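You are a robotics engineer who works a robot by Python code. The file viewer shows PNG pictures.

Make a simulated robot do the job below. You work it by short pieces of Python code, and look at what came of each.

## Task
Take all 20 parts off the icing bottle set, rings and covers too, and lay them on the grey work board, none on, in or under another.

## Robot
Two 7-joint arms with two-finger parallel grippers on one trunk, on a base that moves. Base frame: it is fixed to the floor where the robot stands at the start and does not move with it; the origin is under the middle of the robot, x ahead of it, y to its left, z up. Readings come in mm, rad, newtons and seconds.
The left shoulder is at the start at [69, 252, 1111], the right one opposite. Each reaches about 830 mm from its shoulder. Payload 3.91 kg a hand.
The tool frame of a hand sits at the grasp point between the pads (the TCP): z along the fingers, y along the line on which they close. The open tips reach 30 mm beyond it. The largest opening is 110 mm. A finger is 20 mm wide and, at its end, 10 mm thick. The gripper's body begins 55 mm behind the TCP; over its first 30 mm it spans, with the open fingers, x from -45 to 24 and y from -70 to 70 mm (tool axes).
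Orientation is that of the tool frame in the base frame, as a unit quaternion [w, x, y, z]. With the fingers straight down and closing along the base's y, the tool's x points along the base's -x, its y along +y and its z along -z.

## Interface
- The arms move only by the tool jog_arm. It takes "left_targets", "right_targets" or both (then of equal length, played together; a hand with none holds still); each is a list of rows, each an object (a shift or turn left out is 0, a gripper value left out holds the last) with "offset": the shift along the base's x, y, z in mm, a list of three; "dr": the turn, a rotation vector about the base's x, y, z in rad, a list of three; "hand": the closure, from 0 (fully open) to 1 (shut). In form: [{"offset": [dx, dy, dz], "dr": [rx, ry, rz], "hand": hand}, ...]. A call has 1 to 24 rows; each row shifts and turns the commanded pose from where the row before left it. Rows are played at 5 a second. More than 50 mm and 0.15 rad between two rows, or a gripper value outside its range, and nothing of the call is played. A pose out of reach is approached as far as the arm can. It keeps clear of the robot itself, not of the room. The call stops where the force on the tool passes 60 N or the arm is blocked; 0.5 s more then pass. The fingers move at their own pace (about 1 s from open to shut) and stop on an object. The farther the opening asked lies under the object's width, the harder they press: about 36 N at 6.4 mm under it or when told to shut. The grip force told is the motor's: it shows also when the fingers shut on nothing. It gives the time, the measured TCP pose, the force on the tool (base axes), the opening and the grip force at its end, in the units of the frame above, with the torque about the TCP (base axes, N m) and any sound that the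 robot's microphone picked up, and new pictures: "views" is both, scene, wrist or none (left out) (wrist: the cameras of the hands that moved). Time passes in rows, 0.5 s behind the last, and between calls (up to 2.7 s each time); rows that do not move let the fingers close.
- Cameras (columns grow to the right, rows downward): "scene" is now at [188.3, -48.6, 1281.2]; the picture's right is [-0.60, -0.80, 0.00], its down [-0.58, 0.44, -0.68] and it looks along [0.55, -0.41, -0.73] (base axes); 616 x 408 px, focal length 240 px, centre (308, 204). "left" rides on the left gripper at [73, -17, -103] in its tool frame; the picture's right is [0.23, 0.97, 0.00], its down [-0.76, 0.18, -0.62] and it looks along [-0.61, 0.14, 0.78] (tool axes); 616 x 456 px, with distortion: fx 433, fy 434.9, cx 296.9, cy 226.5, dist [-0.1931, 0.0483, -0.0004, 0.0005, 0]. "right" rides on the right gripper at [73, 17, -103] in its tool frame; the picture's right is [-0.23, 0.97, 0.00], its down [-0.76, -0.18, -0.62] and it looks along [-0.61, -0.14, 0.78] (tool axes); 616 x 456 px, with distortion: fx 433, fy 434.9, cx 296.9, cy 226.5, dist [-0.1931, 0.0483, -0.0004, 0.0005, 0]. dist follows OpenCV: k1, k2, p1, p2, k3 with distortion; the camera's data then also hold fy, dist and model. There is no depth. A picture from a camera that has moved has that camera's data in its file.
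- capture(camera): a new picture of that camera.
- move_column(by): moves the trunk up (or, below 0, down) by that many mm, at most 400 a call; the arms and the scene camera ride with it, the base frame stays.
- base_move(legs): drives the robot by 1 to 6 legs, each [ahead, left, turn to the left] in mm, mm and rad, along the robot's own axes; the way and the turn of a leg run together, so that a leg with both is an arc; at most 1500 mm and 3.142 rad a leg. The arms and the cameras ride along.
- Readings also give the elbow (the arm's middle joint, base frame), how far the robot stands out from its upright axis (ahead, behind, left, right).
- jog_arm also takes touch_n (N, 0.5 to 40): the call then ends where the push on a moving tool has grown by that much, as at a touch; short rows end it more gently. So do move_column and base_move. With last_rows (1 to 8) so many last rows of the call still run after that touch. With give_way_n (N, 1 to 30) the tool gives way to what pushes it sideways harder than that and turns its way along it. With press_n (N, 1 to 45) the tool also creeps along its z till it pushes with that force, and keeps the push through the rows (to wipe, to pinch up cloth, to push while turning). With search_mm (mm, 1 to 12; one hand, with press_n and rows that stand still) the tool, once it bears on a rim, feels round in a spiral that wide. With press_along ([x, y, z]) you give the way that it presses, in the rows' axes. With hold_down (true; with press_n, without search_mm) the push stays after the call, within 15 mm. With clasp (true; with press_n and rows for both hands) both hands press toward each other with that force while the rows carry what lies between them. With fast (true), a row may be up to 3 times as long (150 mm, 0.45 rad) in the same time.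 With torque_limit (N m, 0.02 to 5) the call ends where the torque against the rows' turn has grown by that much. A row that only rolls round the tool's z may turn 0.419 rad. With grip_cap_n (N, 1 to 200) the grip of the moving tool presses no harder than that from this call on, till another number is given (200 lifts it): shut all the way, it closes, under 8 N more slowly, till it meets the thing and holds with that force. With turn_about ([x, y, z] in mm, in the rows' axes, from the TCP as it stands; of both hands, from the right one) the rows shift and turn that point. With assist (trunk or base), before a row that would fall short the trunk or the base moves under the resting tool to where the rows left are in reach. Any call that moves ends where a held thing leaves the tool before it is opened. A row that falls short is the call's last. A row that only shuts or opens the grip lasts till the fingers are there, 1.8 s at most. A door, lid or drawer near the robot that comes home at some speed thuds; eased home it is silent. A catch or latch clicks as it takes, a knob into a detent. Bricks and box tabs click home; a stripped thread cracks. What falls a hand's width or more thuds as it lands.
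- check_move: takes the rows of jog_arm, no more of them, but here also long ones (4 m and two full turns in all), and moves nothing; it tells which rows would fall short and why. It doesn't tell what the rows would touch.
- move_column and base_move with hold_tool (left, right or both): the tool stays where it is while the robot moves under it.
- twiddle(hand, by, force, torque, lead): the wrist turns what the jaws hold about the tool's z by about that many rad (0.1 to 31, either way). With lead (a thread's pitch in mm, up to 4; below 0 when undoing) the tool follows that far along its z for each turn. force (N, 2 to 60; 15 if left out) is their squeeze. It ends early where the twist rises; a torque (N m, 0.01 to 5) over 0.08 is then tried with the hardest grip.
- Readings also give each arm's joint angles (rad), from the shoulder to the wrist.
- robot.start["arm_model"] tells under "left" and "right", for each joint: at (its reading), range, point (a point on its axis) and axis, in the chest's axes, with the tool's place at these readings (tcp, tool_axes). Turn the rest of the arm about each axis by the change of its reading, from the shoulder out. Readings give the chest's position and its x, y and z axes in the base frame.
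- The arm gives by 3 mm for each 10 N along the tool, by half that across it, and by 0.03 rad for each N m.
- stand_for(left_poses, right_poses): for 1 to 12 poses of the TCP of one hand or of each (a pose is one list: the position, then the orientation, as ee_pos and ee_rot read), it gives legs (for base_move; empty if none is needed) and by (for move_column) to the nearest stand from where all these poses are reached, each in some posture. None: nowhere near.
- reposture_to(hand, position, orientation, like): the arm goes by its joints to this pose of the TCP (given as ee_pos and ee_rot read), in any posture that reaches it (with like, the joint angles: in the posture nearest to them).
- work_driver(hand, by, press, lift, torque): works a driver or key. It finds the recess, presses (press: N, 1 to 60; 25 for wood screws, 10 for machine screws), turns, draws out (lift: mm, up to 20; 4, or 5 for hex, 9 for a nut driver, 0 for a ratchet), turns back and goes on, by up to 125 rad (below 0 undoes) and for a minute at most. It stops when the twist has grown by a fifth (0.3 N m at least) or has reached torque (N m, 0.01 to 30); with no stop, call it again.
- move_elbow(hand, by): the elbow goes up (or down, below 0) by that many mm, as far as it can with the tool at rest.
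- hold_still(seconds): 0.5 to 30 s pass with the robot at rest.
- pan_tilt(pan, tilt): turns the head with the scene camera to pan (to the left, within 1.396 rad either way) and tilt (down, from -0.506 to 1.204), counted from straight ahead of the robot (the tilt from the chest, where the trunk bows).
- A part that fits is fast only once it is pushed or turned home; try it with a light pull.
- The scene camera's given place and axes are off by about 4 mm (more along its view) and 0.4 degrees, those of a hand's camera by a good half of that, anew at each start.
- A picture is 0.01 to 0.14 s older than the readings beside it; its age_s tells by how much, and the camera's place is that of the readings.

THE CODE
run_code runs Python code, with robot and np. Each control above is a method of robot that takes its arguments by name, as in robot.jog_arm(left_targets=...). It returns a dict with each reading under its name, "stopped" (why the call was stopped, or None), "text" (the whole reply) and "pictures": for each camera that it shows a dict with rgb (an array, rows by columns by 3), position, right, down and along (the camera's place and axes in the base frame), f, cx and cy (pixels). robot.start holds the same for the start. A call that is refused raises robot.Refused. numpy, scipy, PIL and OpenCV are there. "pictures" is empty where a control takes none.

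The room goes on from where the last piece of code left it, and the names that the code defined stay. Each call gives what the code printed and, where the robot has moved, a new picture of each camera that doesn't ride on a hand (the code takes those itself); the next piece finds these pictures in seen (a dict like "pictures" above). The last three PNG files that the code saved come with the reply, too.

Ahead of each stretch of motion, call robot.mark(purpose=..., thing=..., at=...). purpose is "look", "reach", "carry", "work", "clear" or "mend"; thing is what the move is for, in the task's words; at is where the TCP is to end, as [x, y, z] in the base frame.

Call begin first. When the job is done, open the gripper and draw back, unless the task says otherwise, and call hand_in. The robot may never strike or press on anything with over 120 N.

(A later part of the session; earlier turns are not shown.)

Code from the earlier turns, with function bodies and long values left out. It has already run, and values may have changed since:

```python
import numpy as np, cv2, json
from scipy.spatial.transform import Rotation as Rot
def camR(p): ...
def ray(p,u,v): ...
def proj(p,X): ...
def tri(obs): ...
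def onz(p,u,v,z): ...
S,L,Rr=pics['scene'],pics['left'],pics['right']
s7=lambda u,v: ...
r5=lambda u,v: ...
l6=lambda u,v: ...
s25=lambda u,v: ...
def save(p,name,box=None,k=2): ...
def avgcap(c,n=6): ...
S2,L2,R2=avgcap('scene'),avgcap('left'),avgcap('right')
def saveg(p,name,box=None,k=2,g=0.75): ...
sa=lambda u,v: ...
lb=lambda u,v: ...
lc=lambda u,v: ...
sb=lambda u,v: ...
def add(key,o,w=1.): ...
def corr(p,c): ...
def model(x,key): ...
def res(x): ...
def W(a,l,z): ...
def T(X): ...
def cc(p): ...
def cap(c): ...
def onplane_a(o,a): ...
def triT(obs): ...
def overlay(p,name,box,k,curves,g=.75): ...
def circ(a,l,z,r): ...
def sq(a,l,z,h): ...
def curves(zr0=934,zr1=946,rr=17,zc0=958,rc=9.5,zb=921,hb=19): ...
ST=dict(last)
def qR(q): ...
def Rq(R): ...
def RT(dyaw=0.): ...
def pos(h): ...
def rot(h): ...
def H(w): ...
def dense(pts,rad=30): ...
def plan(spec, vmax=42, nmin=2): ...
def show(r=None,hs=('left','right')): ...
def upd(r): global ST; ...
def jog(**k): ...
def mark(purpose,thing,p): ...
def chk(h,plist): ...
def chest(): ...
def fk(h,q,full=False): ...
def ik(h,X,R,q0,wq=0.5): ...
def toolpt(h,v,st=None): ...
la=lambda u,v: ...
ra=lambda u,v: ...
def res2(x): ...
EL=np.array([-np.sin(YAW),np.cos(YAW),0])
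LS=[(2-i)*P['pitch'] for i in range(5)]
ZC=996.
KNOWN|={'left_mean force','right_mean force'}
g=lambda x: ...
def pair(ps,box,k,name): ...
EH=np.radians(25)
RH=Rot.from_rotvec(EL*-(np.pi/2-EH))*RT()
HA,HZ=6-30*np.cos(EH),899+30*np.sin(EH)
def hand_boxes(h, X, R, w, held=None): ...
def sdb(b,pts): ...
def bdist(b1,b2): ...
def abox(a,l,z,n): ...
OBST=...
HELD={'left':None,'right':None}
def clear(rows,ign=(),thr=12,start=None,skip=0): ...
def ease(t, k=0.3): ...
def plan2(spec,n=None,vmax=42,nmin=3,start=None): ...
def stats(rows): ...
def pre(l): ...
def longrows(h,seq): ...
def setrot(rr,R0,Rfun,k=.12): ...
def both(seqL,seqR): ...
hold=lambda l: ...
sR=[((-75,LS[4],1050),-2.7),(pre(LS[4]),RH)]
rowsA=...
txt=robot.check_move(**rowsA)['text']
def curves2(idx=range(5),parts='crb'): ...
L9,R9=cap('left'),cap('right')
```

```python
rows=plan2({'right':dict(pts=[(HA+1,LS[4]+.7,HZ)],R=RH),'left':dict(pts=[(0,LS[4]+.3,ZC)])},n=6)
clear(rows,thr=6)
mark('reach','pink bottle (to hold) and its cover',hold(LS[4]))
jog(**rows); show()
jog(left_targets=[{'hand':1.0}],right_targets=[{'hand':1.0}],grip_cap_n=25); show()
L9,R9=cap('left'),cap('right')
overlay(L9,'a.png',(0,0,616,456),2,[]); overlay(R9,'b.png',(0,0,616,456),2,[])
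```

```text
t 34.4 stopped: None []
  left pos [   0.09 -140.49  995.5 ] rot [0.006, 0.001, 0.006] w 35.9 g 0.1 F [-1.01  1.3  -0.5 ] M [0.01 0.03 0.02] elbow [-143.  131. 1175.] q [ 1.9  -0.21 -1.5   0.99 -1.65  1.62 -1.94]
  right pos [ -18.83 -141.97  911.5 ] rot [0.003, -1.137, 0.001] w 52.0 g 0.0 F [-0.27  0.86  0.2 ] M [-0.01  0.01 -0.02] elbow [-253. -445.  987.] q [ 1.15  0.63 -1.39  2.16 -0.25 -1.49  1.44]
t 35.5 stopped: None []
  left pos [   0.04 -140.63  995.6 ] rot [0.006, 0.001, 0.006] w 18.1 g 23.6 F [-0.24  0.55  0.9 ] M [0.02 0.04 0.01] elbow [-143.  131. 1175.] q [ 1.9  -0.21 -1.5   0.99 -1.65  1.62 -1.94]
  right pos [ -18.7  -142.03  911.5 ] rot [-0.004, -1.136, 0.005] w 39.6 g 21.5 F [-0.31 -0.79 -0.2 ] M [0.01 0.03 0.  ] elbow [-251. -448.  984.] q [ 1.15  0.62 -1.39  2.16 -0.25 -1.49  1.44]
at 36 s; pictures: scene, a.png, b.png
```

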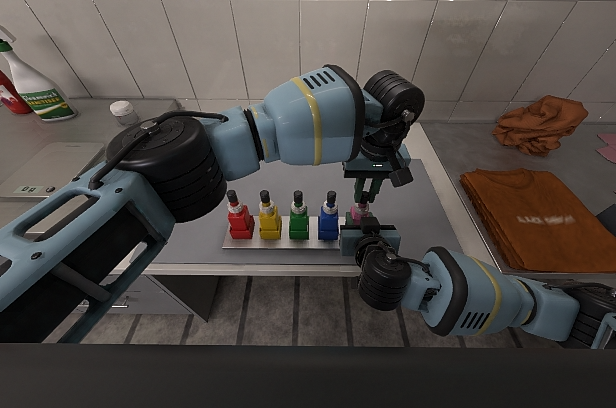

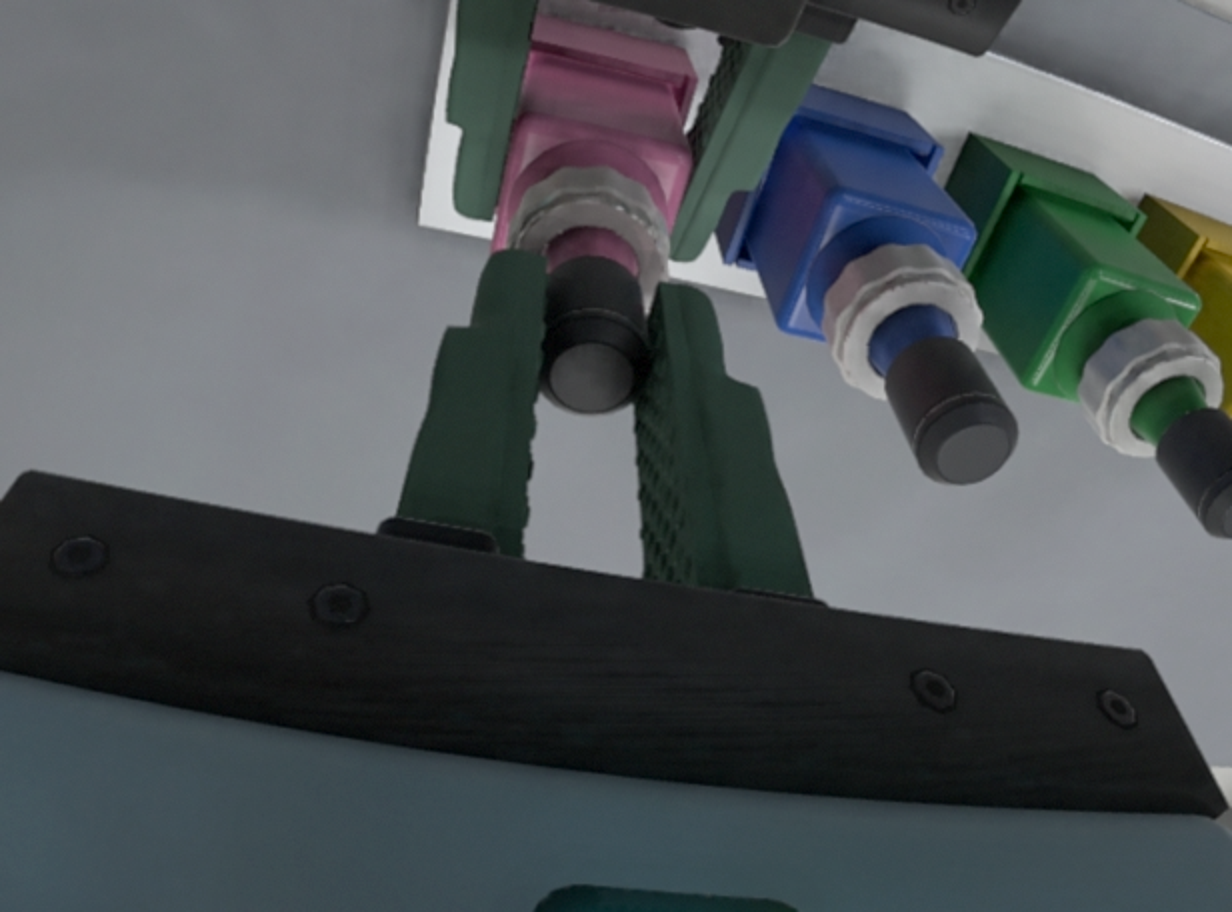

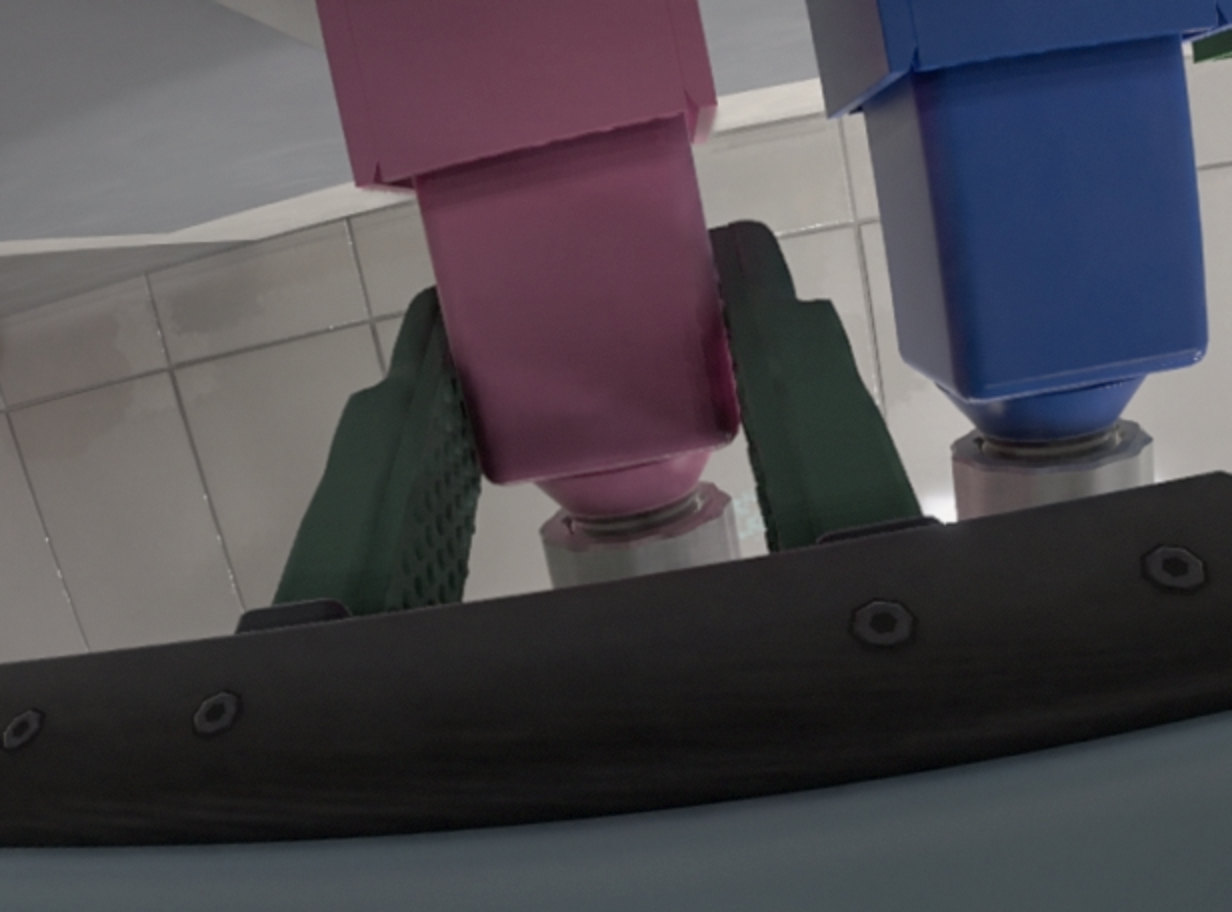

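```python
mark('work','pull the cover off the pink bottle',(0,LS[4],ZC+18))
jog(left_targets=[{'offset':[0,0,v]} for v in(1.5,2,2,2,2.5,2.5,3,2.5)],touch_n=28); show(); print(ST['text'][:200])
L9,R9=cap('left'),cap('right')
overlay(L9,'a.png',(150,0,450,250),4,[]); overlay(R9,'b.png',(0,0,616,456),2,[])
```

```text
extra {'heard': 'pop'}
t 37.5 stopped: None [('heard', 'pop')]
  left pos [  -0.39 -142.13 1012.2 ] rot [0.006, 0.001, 0.006] w 18.1 g 23.9 F [-0.19 -0.3  -0.2 ] M [ 0.02 -0.    0.01] elbow [-141.  130. 1186.] q [ 1.93 -0.21 -1.48  0.99 -1.63  1.65 -1.94]
  right pos [ -18.92 -142.02  911.5 ] rot [-0.002, -1.136, 0.007] w 39.6 g 21.8 F [-0.1  -0.26 -0.4 ] M [-0.01 -0.01 -0.01] elbow [-251. -448.  984.] q [ 1.15  0.62 -1.39  2.16 -0.25 -1.49  1.44]
t: 37.5
left_ee_pos: [441.8, -455.3, 1012.2]
left_ee_rot: [0.0, 0.204, 0.979, 0.003]
left_ft_force: [-0.3, -0.2, -0.2]
left_ft_torque: [0.02, -0.01, 0.01]
left_width: 18.1
left_gripper_force: 23.9
lef
at 38 s; pictures: scene, a.png, b.png
```

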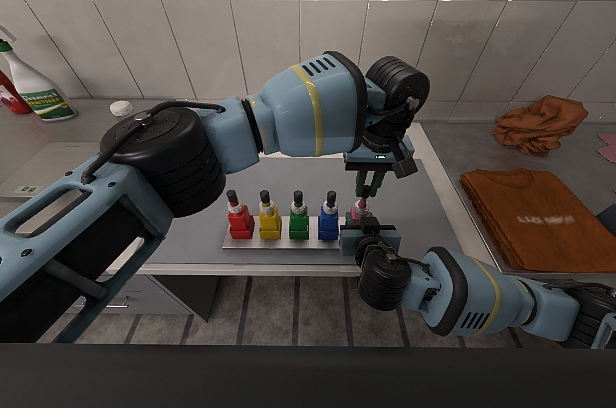

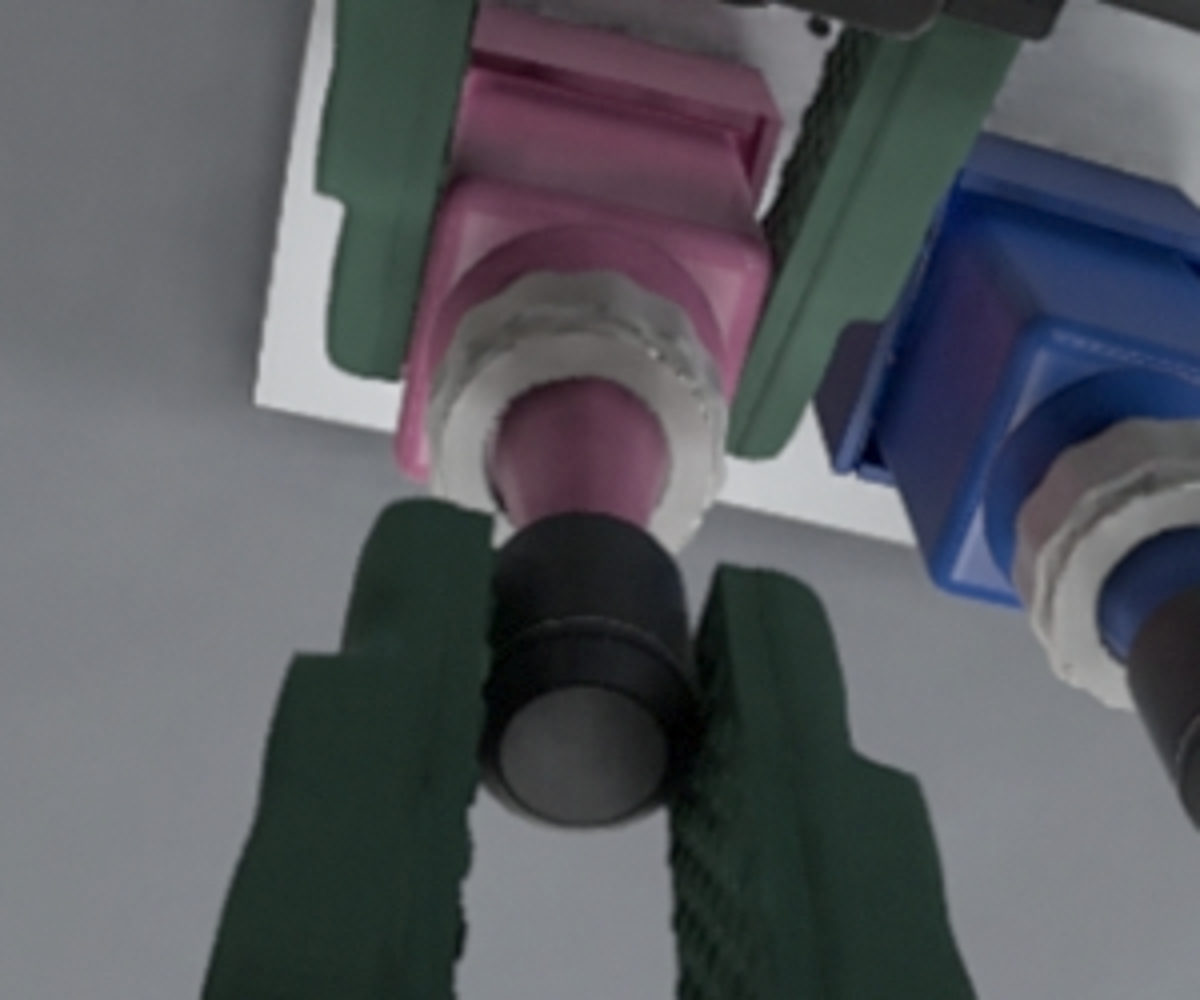

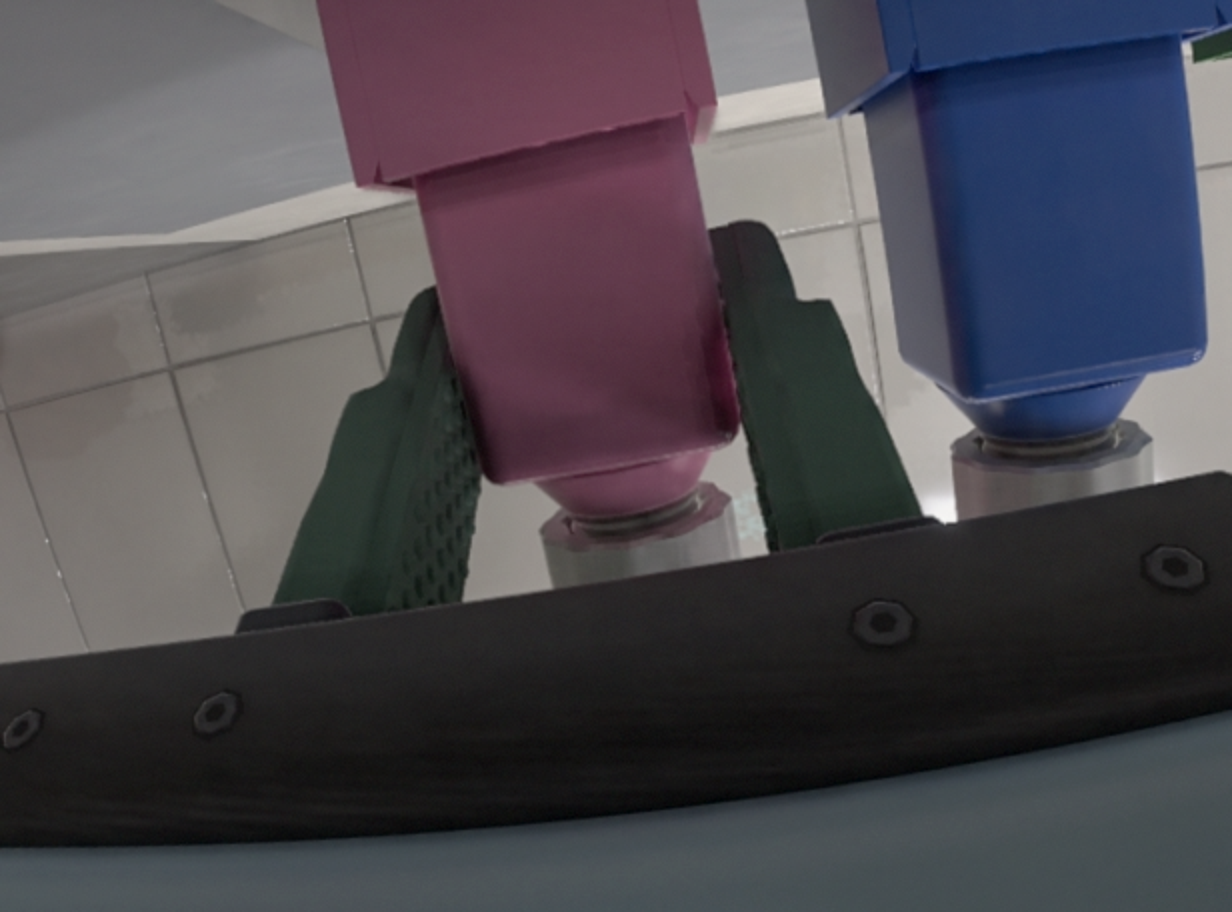

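```python
KNOWN-={'heard'}
CMD={h:[pos(h),rot(h)] for h in('left','right')}
def jog(reset=False,**k):
    r=upd(robot.jog_arm(**k))
    for h in('left','right'):
        rr=k.get(h+'_targets')
        if not rr: continue
        X,R=CMD[h]
        for row in rr:
            X=X+np.array(row.get('offset',[0,0,0])); R=Rot.from_rotvec(row.get('dr',[0,0,0]))*R
        moved=any(np.linalg.norm(row.get('offset',0))>0 or np.linalg.norm(row.get('dr',0))>0 for row in rr)
        if r['stopped'] or reset or np.linalg.norm(X-pos(h))>6: X,R=pos(h),rot(h)
        elif moved:
            X=X+.3*(pos(h)-X); R=Rot.from_rotvec(.3*(rot(h)*R.inv()).as_rotvec())*R
        CMD[h]=[X,R]
    return r
def P2(spec,**k): return plan2(spec,start=CMD,**k)
def ok(rows):
    t=robot.check_move(**rows)['text']
    if t!='every row is in reach': print(t); return False
    return True
ROWA=[-48,-1,46,93,140]; LCOV,LRING,LNOZ=360,307,255
del OBST['cover pink']; OBST['nozzle pink']=abox((-8,8),(LS[4]-8,LS[4]+8),(948,983),'nozzle pink')
HELD['left']=(np.array([0,0,22.]),np.eye(3),np.array([9,9,12.]))
rows=P2({'left':dict(pts=[(0,LS[4]+1,1040),(90,190,1035),(ROWA[4],LCOV,960),(ROWA[4],LCOV,869)],rad=[25,90,60],R=RT(.35))},vmax=46)
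stats(rows); print(ok(rows)); clear(rows,thr=20);
```

```text
left_targets 22 step 44.9 turn 0.021
True
   near ('left', 'held', 'nozzle pink') (-3.2, 0)
   near ('left', 'tip', 'nozzle pink') (0.7, 0)
   near ('left', 'bar', 'counter') (2.1, 20)
   near ('left', 'held', 'table') (8.0, 21)
   near ('left', 'body', 'counter') (11.5, 21)
   near ('left', 'tip', 'table') (12.0, 21)
   near ('left', 'held', 'cover blue') (18.9, 5)
at 38 s; pictures: scene
```

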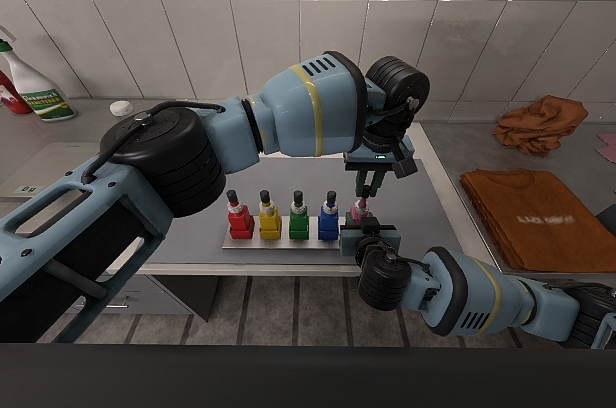

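```python
print('counter corner',triT([s25(178,602),(L,408,224),sb(103,562)]))
print('counter back corner',T(onz(cc(S2),417/2.5,205/2.5,952)))
print('table corners',T(onz(cc(S2),196/2.5,668/2.5,823)),T(onz(cc(S2),1360/2.5,680/2.5,823)))
print('shirts',T(onz(cc(S2),1217/2.5,412/2.5,835)),T(onz(cc(S2),1380/2.5,662/2.5,835)))
LCOV,LRING,LNOZ=358,305,252
rows=P2({'left':dict(pts=[(0,LS[4]+1,1040),(90,190,1035),(ROWA[4],LCOV,960),(ROWA[4],LCOV,869)],rad=[25,90,60],rots=[(RT(1.4),.2,.9)])},vmax=46)
stats(rows); print(ok(rows)); clear(rows,thr=25);
```

```text
counter corner (array([-74.8 , 470.54, 930.32]), [5.7, 4.5, 5.0])
counter back corner [455.61 442.41 952.  ]
table corners [-98.57 463.77 823.  ] [ -99.71 -474.74  823.  ]
shirts [ 213.79 -501.09  835.  ] [ -89.83 -487.82  835.  ]
left_targets 22 step 44.7 turn 0.116
True
   near ('left', 'held', 'nozzle pink') (-3.2, 0)
   near ('left', 'tip', 'nozzle pink') (0.7, 0)
   near ('left', 'held', 'table') (8.0, 21)
   near ('left', 'tip', 'table') (12.0, 21)
   near ('left', 'held', 'cover blue') (18.9, 5)
   near ('left', 'finger', 'nozzle pink') (20.7, 0)
   near ('left', 'held', 'cover green') (22.4, 6)
   near ('left', 'tip', 'cover blue') (22.9, 5)
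   near ('left', 'tip', 'cover green') (24.6, 6)
at 38 s; pictures: scene
```

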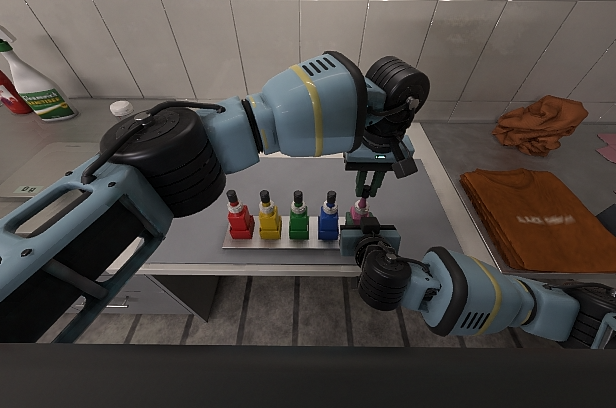

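```python
mark('carry','cover of the pink bottle',(ROWA[4],LCOV,861))
jog(**rows); show(hs=['left'])
jog(left_targets=[{'offset':[0,0,-1.5]} for _ in range(9)],touch_n=2.5); show(hs=['left'])
L9=cap('left'); overlay(L9,'a.png',(0,0,616,456),2,[]); overlay(cap('scene'),'b.png',(100,120,420,300),4,[])
```

```text
t 42.3 stopped: None []
  left pos [139.74 357.8  869.7 ] rot [0.005, -0.003, 1.397] w 18.1 g 23.5 F [-0.08  0.18 -0.2 ] M [-0.02 -0.02  0.02] elbow [-163.  367. 1115.] q [ 1.7   0.51 -1.45  0.64 -1.7   1.4  -1.62]
  extra {'stopped in row 8 (left hand)': "the force on the tool changed by as much as was asked; the commanded pose now lies on the row's line, as far along as the tool got"}
t 44.4 stopped: stopped in row 8 (left hand): the force on the tool changed by as much as was asked; the commanded pose now lies on the row's line, as far along as the tool got []
  left pos [141.25 357.59 862.6 ] rot [0.003, -0.002, 1.397] w 18.1 g 23.4 F [-0.92  0.36 -0.1 ] M [ 0.01 -0.02  0.02] elbow [-163.  362. 1113.] q [ 1.69  0.5  -1.45  0.62 -1.7   1.39 -1.63]
at 44 s; pictures: scene, a.png, b.png
```

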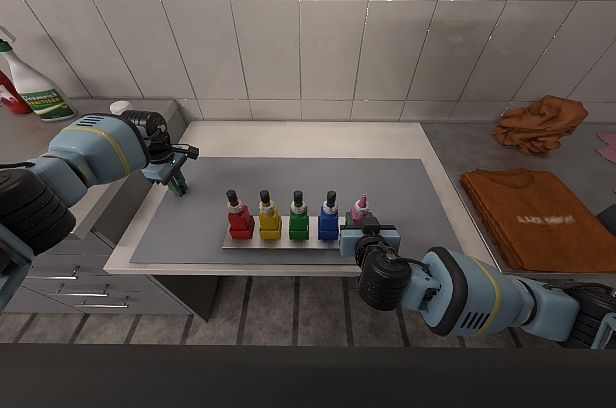

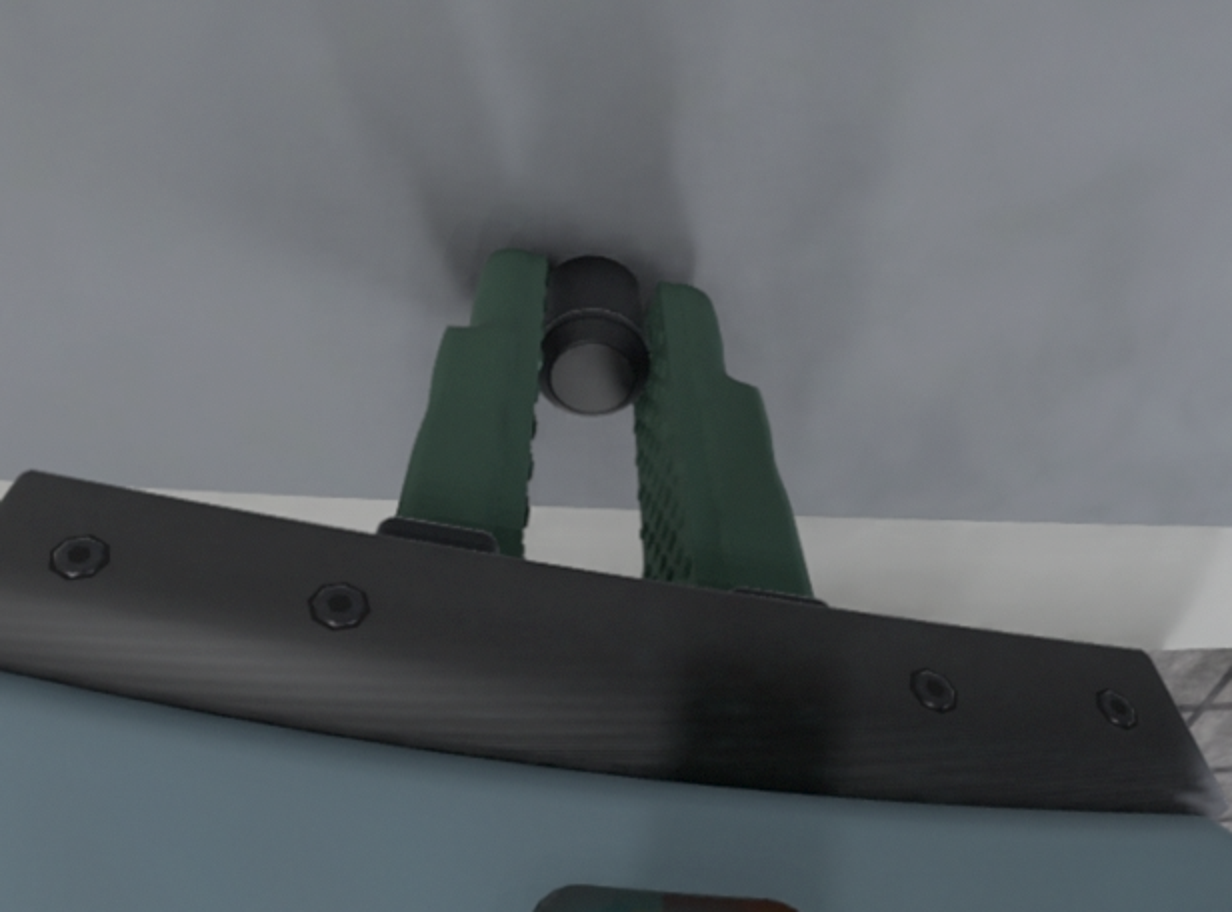

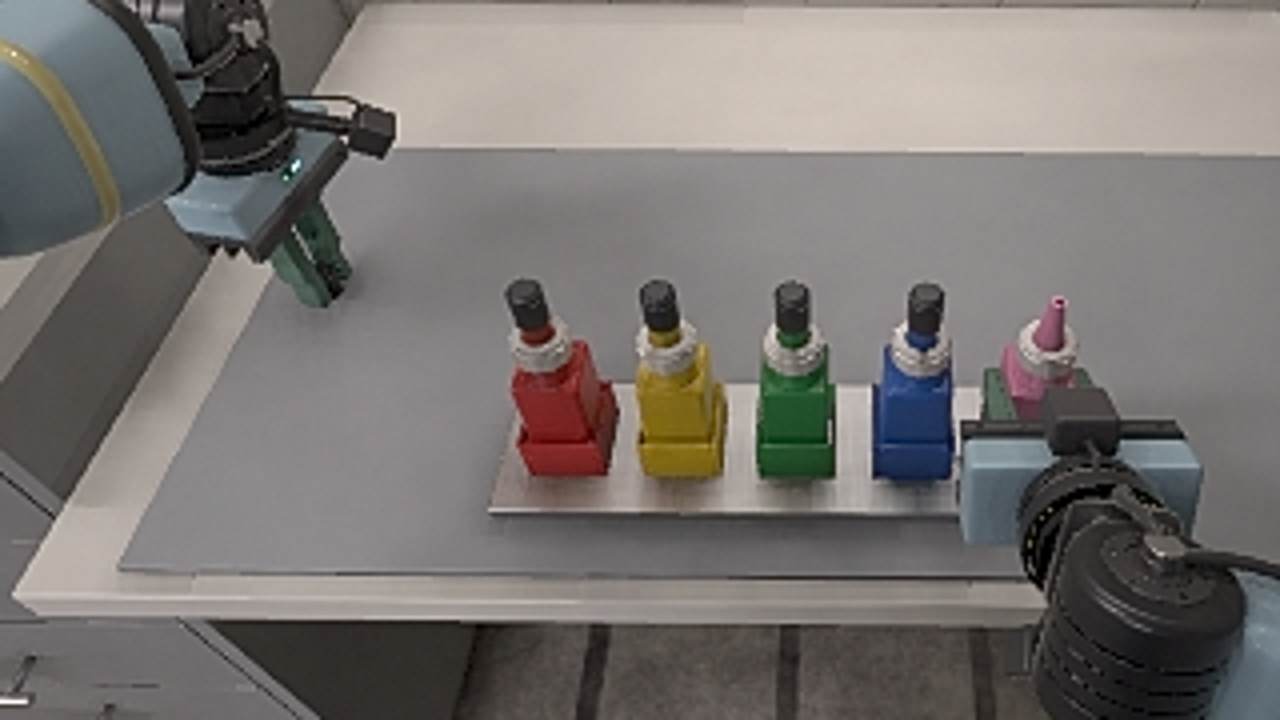

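```python
ZB=828.7; OBST['table']=abox((-105,600),(-1200,460),(790,ZB),'table')
def upd(r):
    global ST
    ST=r
    ex={k:v for k,v in r.items() if k not in KNOWN and not k.startswith('stopped in') and k!='heard'}
    if ex: print('  extra',ex)
    return r
HELD['left']=None
OBST['laid cover pink']=abox((141-10,141+10),(LCOV-10,LCOV+10),(ZB,ZB+24),'laid cover pink')
mark('clear','cover of the pink bottle',(ROWA[4],LCOV,862.6))
jog(left_targets=[{'hand':H(32)}]); show(hs=['left'])
rows=P2({'left':dict(pts=[(ROWA[4],LCOV,960),(90,200,1035),(0,LS[4]+1.5,1045),(0,LS[4]+1.5,1010)],rad=[60,90,30],rots=[(RT(0),.15,.85)],w=46,wat=.3)},vmax=47)
stats(rows); clear(rows,thr=15)
if ok(rows):
    mark('reach','ring of the pink bottle',(0,LS[4],967))
    jog(**rows); show()
    L9=cap('left'); overlay(L9,'a.png',(180,30,420,230),5,[(circ(0,LS[4]+1.5,948,10.5),(0,255,255)),(circ(0,LS[4]+1.5,935,17),(255,255,0)),(circ(0,LS[4]+1.5,981,3),(0,255,0))]); overlay(cap('scene'),'b.png',(100,120,420,300),4,[])
```

```text
t 45.0 stopped: None []
  left pos [141.3  357.73 862.6 ] rot [0.003, -0.002, 1.397] w 32.3 g 0.1 F [-0.2  -0.53  0.3 ] M [-0.03  0.02 -0.03] elbow [-163.  362. 1113.] q [ 1.69  0.5  -1.45  0.62 -1.7   1.39 -1.63]
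left_targets 22 step 45.6 turn 0.116
   near ('left', 'tip', 'laid cover pink') (4.3, 0)
   near ('left', 'finger', 'laid cover pink') (4.5, 0)
   near ('left', 'tip', 'table') (5.5, 0)
   near ('left', 'tip', 'nozzle pink') (13.4, 21)
t 49.7 stopped: None []
  left pos [  -1.78 -141.21 1009.4 ] rot [0.0, -0.002, 0.006] w 46.2 g 0.0 F [0.9  0.18 0.4 ] M [ 0.01 -0.03 -0.01] elbow [-138.  133. 1178.] q [ 1.92 -0.2  -1.47  1.01 -1.65  1.64 -1.93]
  right pos [ -18.79 -142.07  911.5 ] rot [-0.004, -1.137, 0.007] w 39.6 g 21.8 F [-0.72 -0.1  -0.1 ] M [-0.03  0.01 -0.04] elbow [-251. -448.  984.] q [ 1.15  0.62 -1.39  2.16 -0.25 -1.49  1.44]
at 50 s; pictures: scene, a.png, b.png
```

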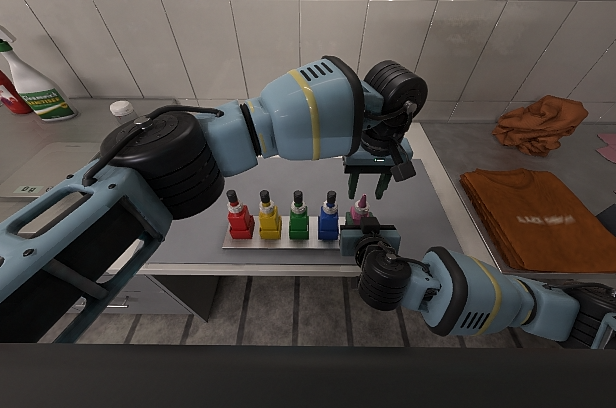

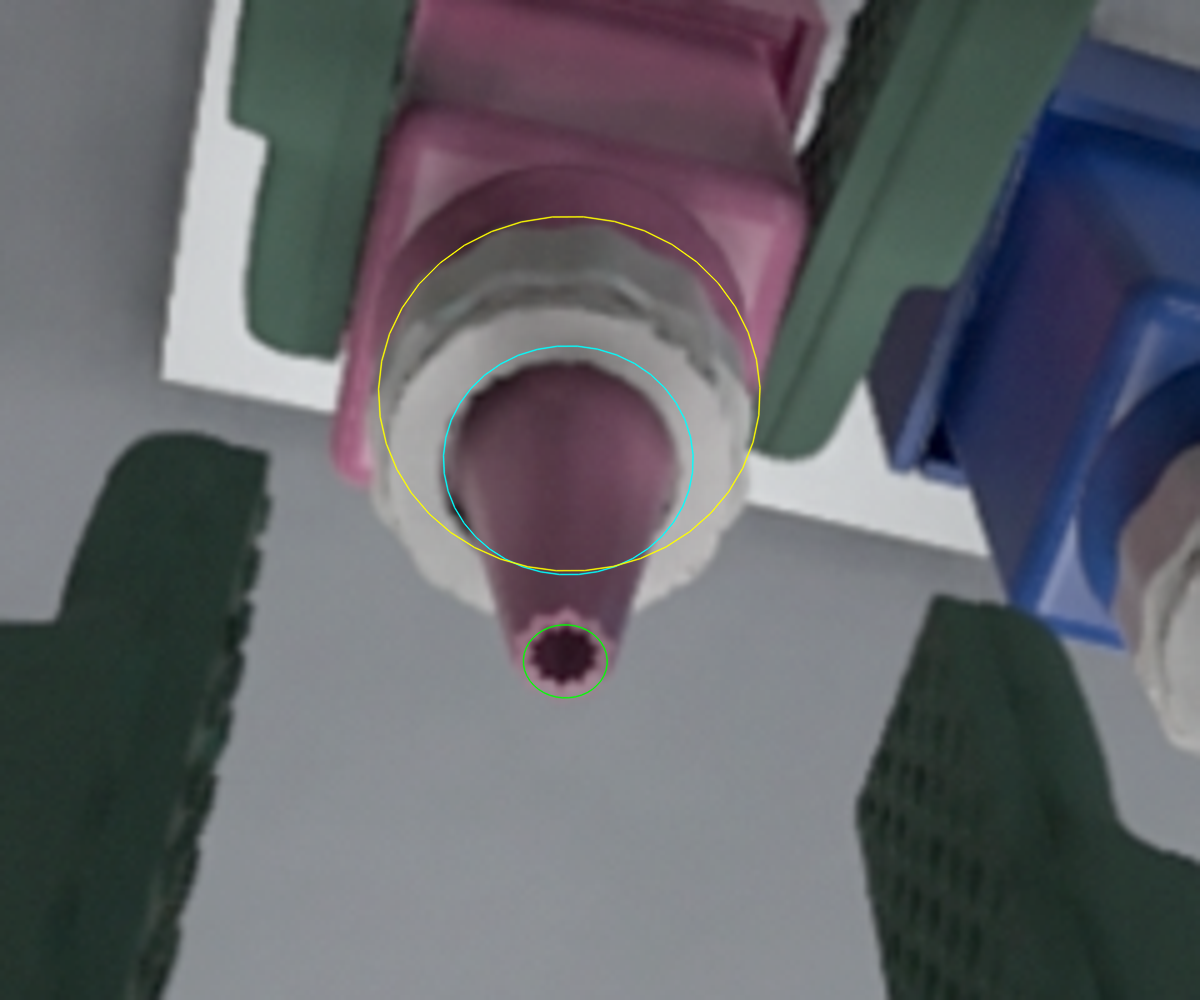

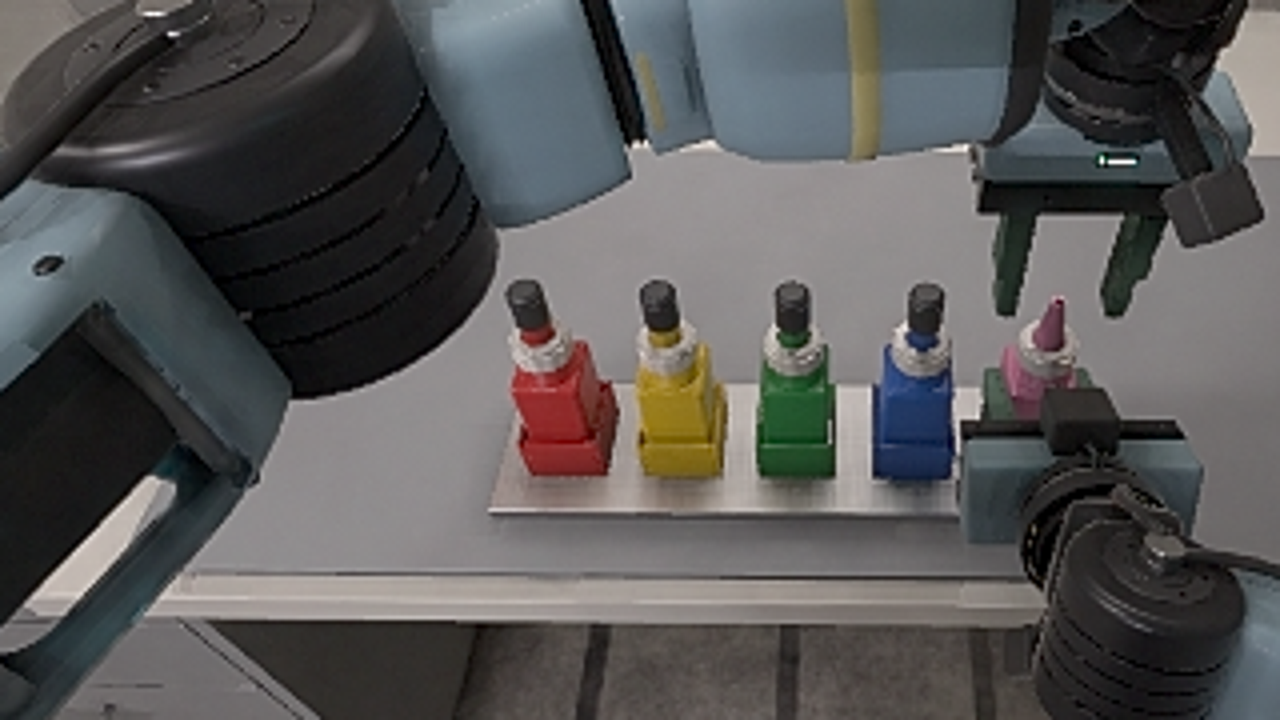

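```python
ZR=967.3
rows=P2({'left':dict(pts=[(0.5,-142.7,ZR)])},n=5)
jog(**rows); show(hs=['left'])
Lr0=cap('left')
mark('work','unscrew the ring of the pink bottle',(0.5,-142.7,ZR+5))
r=upd(robot.twiddle(hand='left',by=-12.6,force=20,torque=0.8,lead=-3)); show(); print(r['text'][-700:])
CMD['left']=[pos('left'),rot('left')]
L9=cap('left'); R9=cap('right'); overlay(Lr0,'a.png',(0,0,616,456),2,[]); overlay(L9,'b.png',(0,0,616,456),2,[]); overlay(R9,'c.png',(0,0,616,456),2,[])
```

```text
t 51.2 stopped: None []
  left pos [  -1.3  -144.28  966.1 ] rot [0.0, 0.0, -0.003] w 46.2 g 0.0 F [-0.21  0.23  0.3 ] M [-0.03  0.02  0.  ] elbow [-143.  129. 1156.] q [ 1.85 -0.21 -1.52  0.99 -1.69  1.58 -1.95]
  extra {'fingers rolled': -12.601, 'strokes': 5}
t 100.0 stopped: None []
  left pos [  -0.2  -143.79  973.  ] rot [-0.0, -0.013, -3.119] w 50.1 g 0.1 F [ 0.79 -1.29 -0.7 ] M [-0.    0.03  0.  ] elbow [-139.  135. 1162.] q [ 1.86 -0.2  -1.51  1.   -1.68  1.58  1.22]
  right pos [ -18.7  -142.03  911.5 ] rot [-0.002, -1.135, 0.007] w 39.6 g 21.7 F [ 0.36 -0.06 -0.2 ] M [ 0.06 -0.03 -0.02] elbow [-251. -448.  984.] q [ 1.15  0.62 -1.39  2.16 -0.25 -1.49  1.44]
t_elbow: [427.5, -146.1, 1161.8]
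right_ee_pos: [425.1, -447.8, 911.5]
right_ee_rot: [0.526, 0.171, 0.826, -0.112]
right_ft_force: [0.3, -0.2, -0.2]
right_mean force: [0.2, -0.28, 0.17]
right_ft_torque: [0.04, -0.05, -0.02]
right_width: 39.6
right_gripper_force: 21.7
right_joint angles: [1.154, 0.625, -1.393, 2.157, -0.251, -1.494, 1.438]
right_elbow: [89.1, -633.9, 984.1]
trunk travel left (down, up): [-445.0, 70.0]
robot x, y, heading: [25.5, -143.6, -0.417]
stands out: [608.0, 280.0, 317.0, 490.0]
chest position: [53.6, -154.4, 1193.3]
chest axes: [[0.8526, -0.3735, -0.3654], [0.4013, 0.916, 0.0], [0.3347, -0.1466, 0.9309]]
head pan, tilt: [-0.002, 0.869]
fingers rolled: -12.601
strokes: 5
at 100 s; pictures: scene, a.png, b.png, c.png
```

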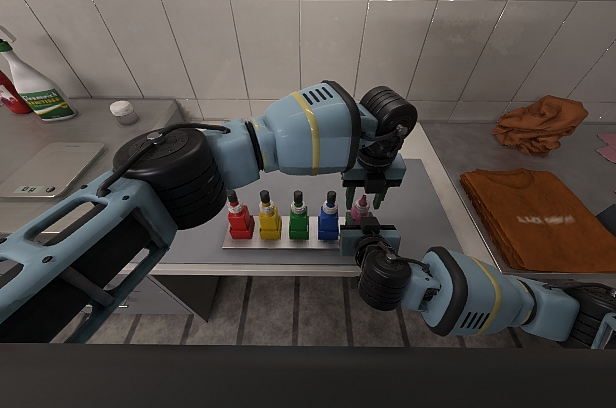

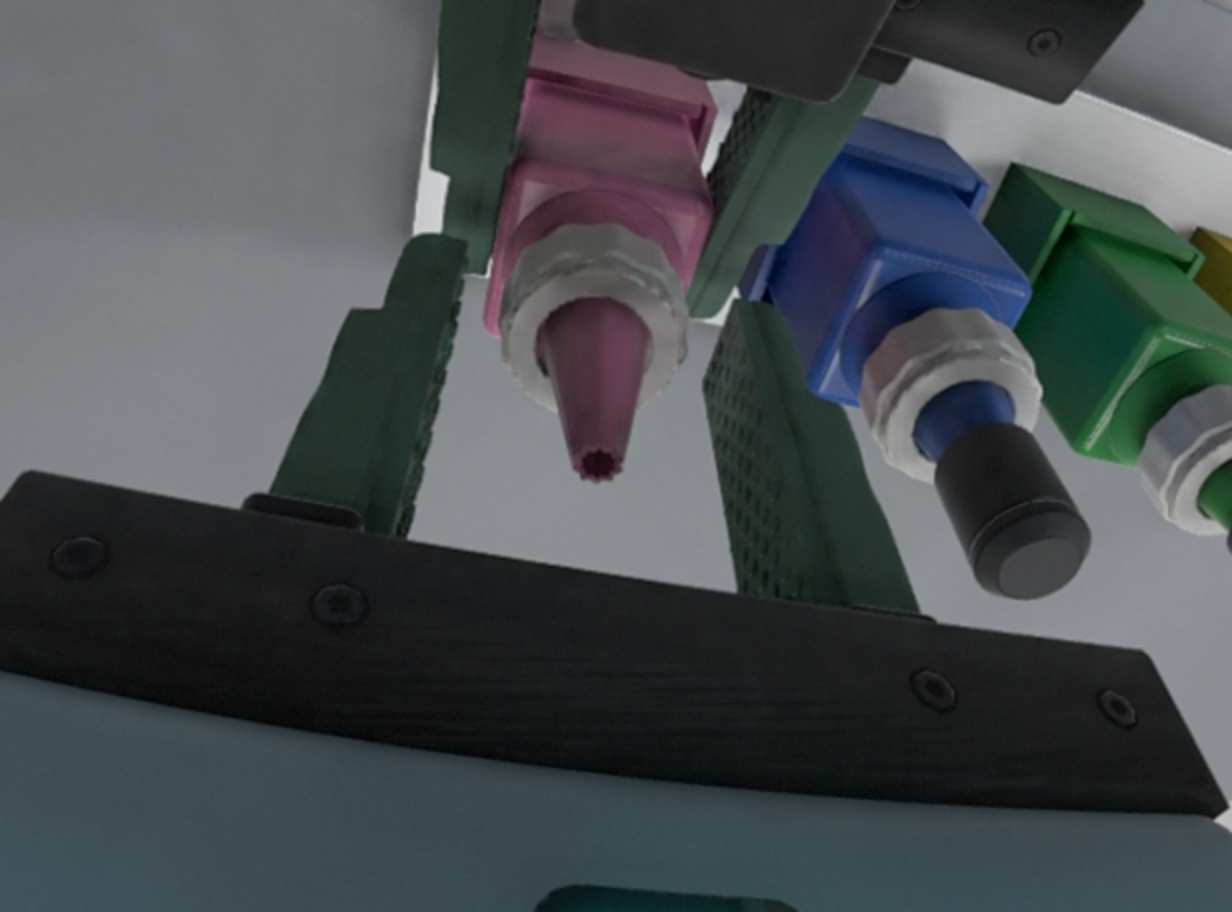

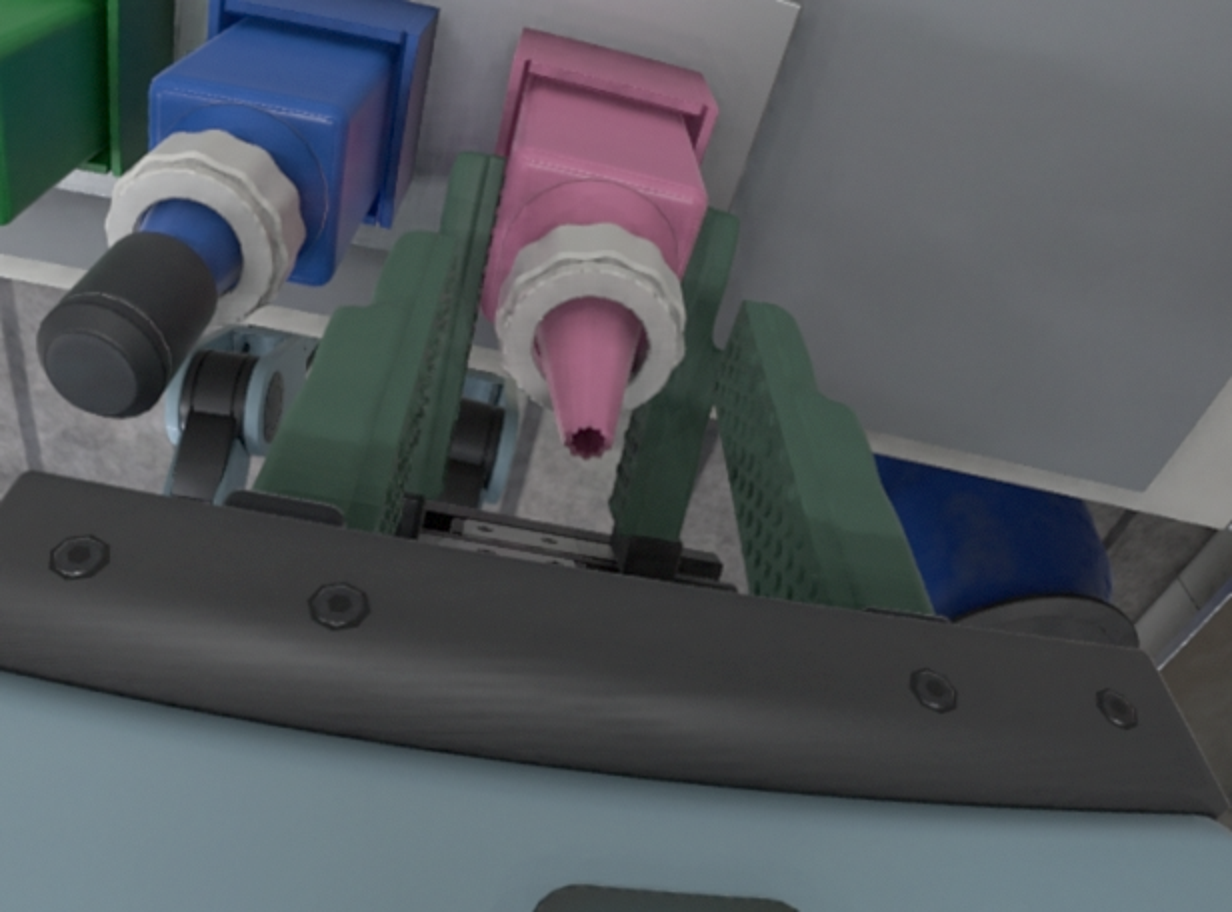

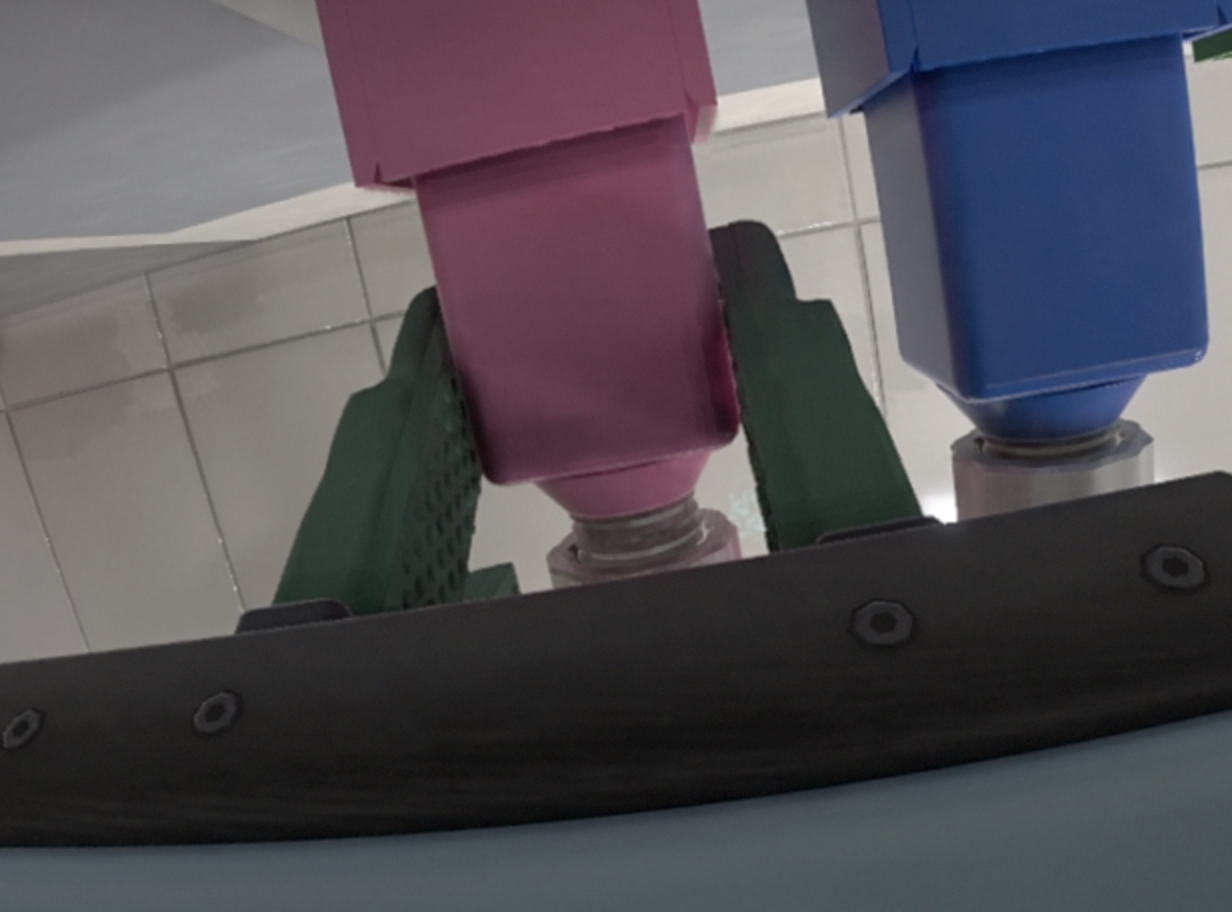

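```python
Rtw=R9
def still(n): return [{} for _ in range(n)]
jog(left_targets=[{'hand':1.0}],grip_cap_n=20); show(hs=['left']); print(ST.get('left_mean force'))
jog(left_targets=[{'offset':[0,0,.75]}]*2+still(3)); show(); print(ST.get('left_mean force'),ST.get('right_mean force'))
R10=cap('right')
pair([Rtw,R10],(260,200,400,300),5,'a.png')
```

```text
t 101.2 stopped: None []
  left pos [  -0.24 -143.7   973.  ] rot [-0.004, -0.01, -3.119] w 32.0 g 17.2 F [-0.25  0.33 -0.3 ] M [ 0.   -0.01 -0.02] elbow [-139.  135. 1162.] q [ 1.86 -0.2  -1.51  1.   -1.68  1.58  1.22]
[-0.14, 0.03, -0.16]
t 102.3 stopped: None []
  left pos [   0.24 -143.05  974.3 ] rot [-0.0, -0.013, -3.119] w 32.0 g 17.5 F [-0.08  0.18 -2.5 ] M [0.01 0.01 0.  ] elbow [-139.  135. 1162.] q [ 1.86 -0.2  -1.51  1.   -1.68  1.58  1.22]
  right pos [ -19.43 -142.35  911.4 ] rot [-0.003, -1.141, 0.006] w 39.6 g 21.4 F [-0.85 -0.05  2.5 ] M [ 0.01 -0.05  0.01] elbow [-251. -448.  984.] q [ 1.15  0.62 -1.39  2.16 -0.25 -1.49  1.44]
[-0.14, 0.14, -3.53] [-0.31, 0.24, 1.83]
at 102 s; pictures: scene, a.png
```

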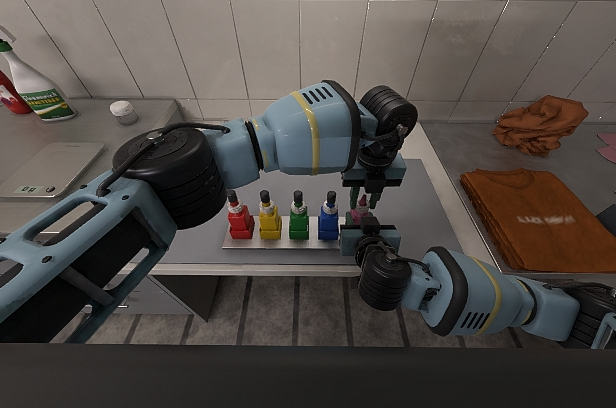

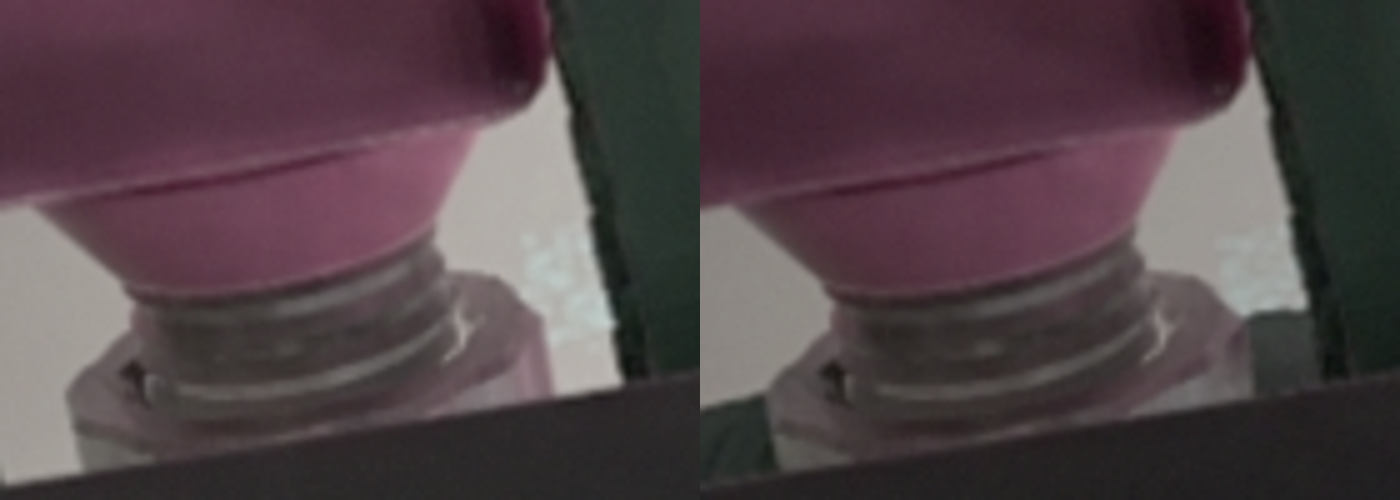

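```python
def roll_rows(ang,lead,step=.3,extra=0.):
    n=int(np.ceil(abs(ang)/step/.8)); e=np.diff(ease(np.arange(n+1)/n,.2))
    return [{'offset':[0,0,float(f*(ang/(2*np.pi)*lead+extra))],'dr':[0,0,float(f*ang)]} for f in e]
jog(left_targets=roll_rows(1.6,3.0)+still(3),torque_limit=.5); show(); print(ST.get('left_mean force'),ST.get('right_mean force'))
R11=cap('right')
pair([R10,R11],(260,200,400,300),5,'a.png')
```

```text
t 104.4 stopped: None []
  left pos [   0.06 -143.13  974.5 ] rot [0.004, -0.006, -1.52] w 32.0 g 17.9 F [-0.76  0.98 -3.  ] M [0.01 0.05 0.  ] elbow [-141.  134. 1158.] q [ 1.84 -0.2  -1.48  1.   -1.72  1.61  2.82]
  right pos [ -19.39 -142.44  911.  ] rot [-0.004, -1.134, 0.005] w 39.6 g 21.7 F [ 1.07 -0.18  1.7 ] M [ 0.03 -0.03 -0.02] elbow [-251. -448.  984.] q [ 1.15  0.62 -1.39  2.16 -0.25 -1.49  1.44]
[-0.67, 0.36, -3.35] [0.39, -0.79, 2.02]
at 104 s; pictures: scene, a.png
```

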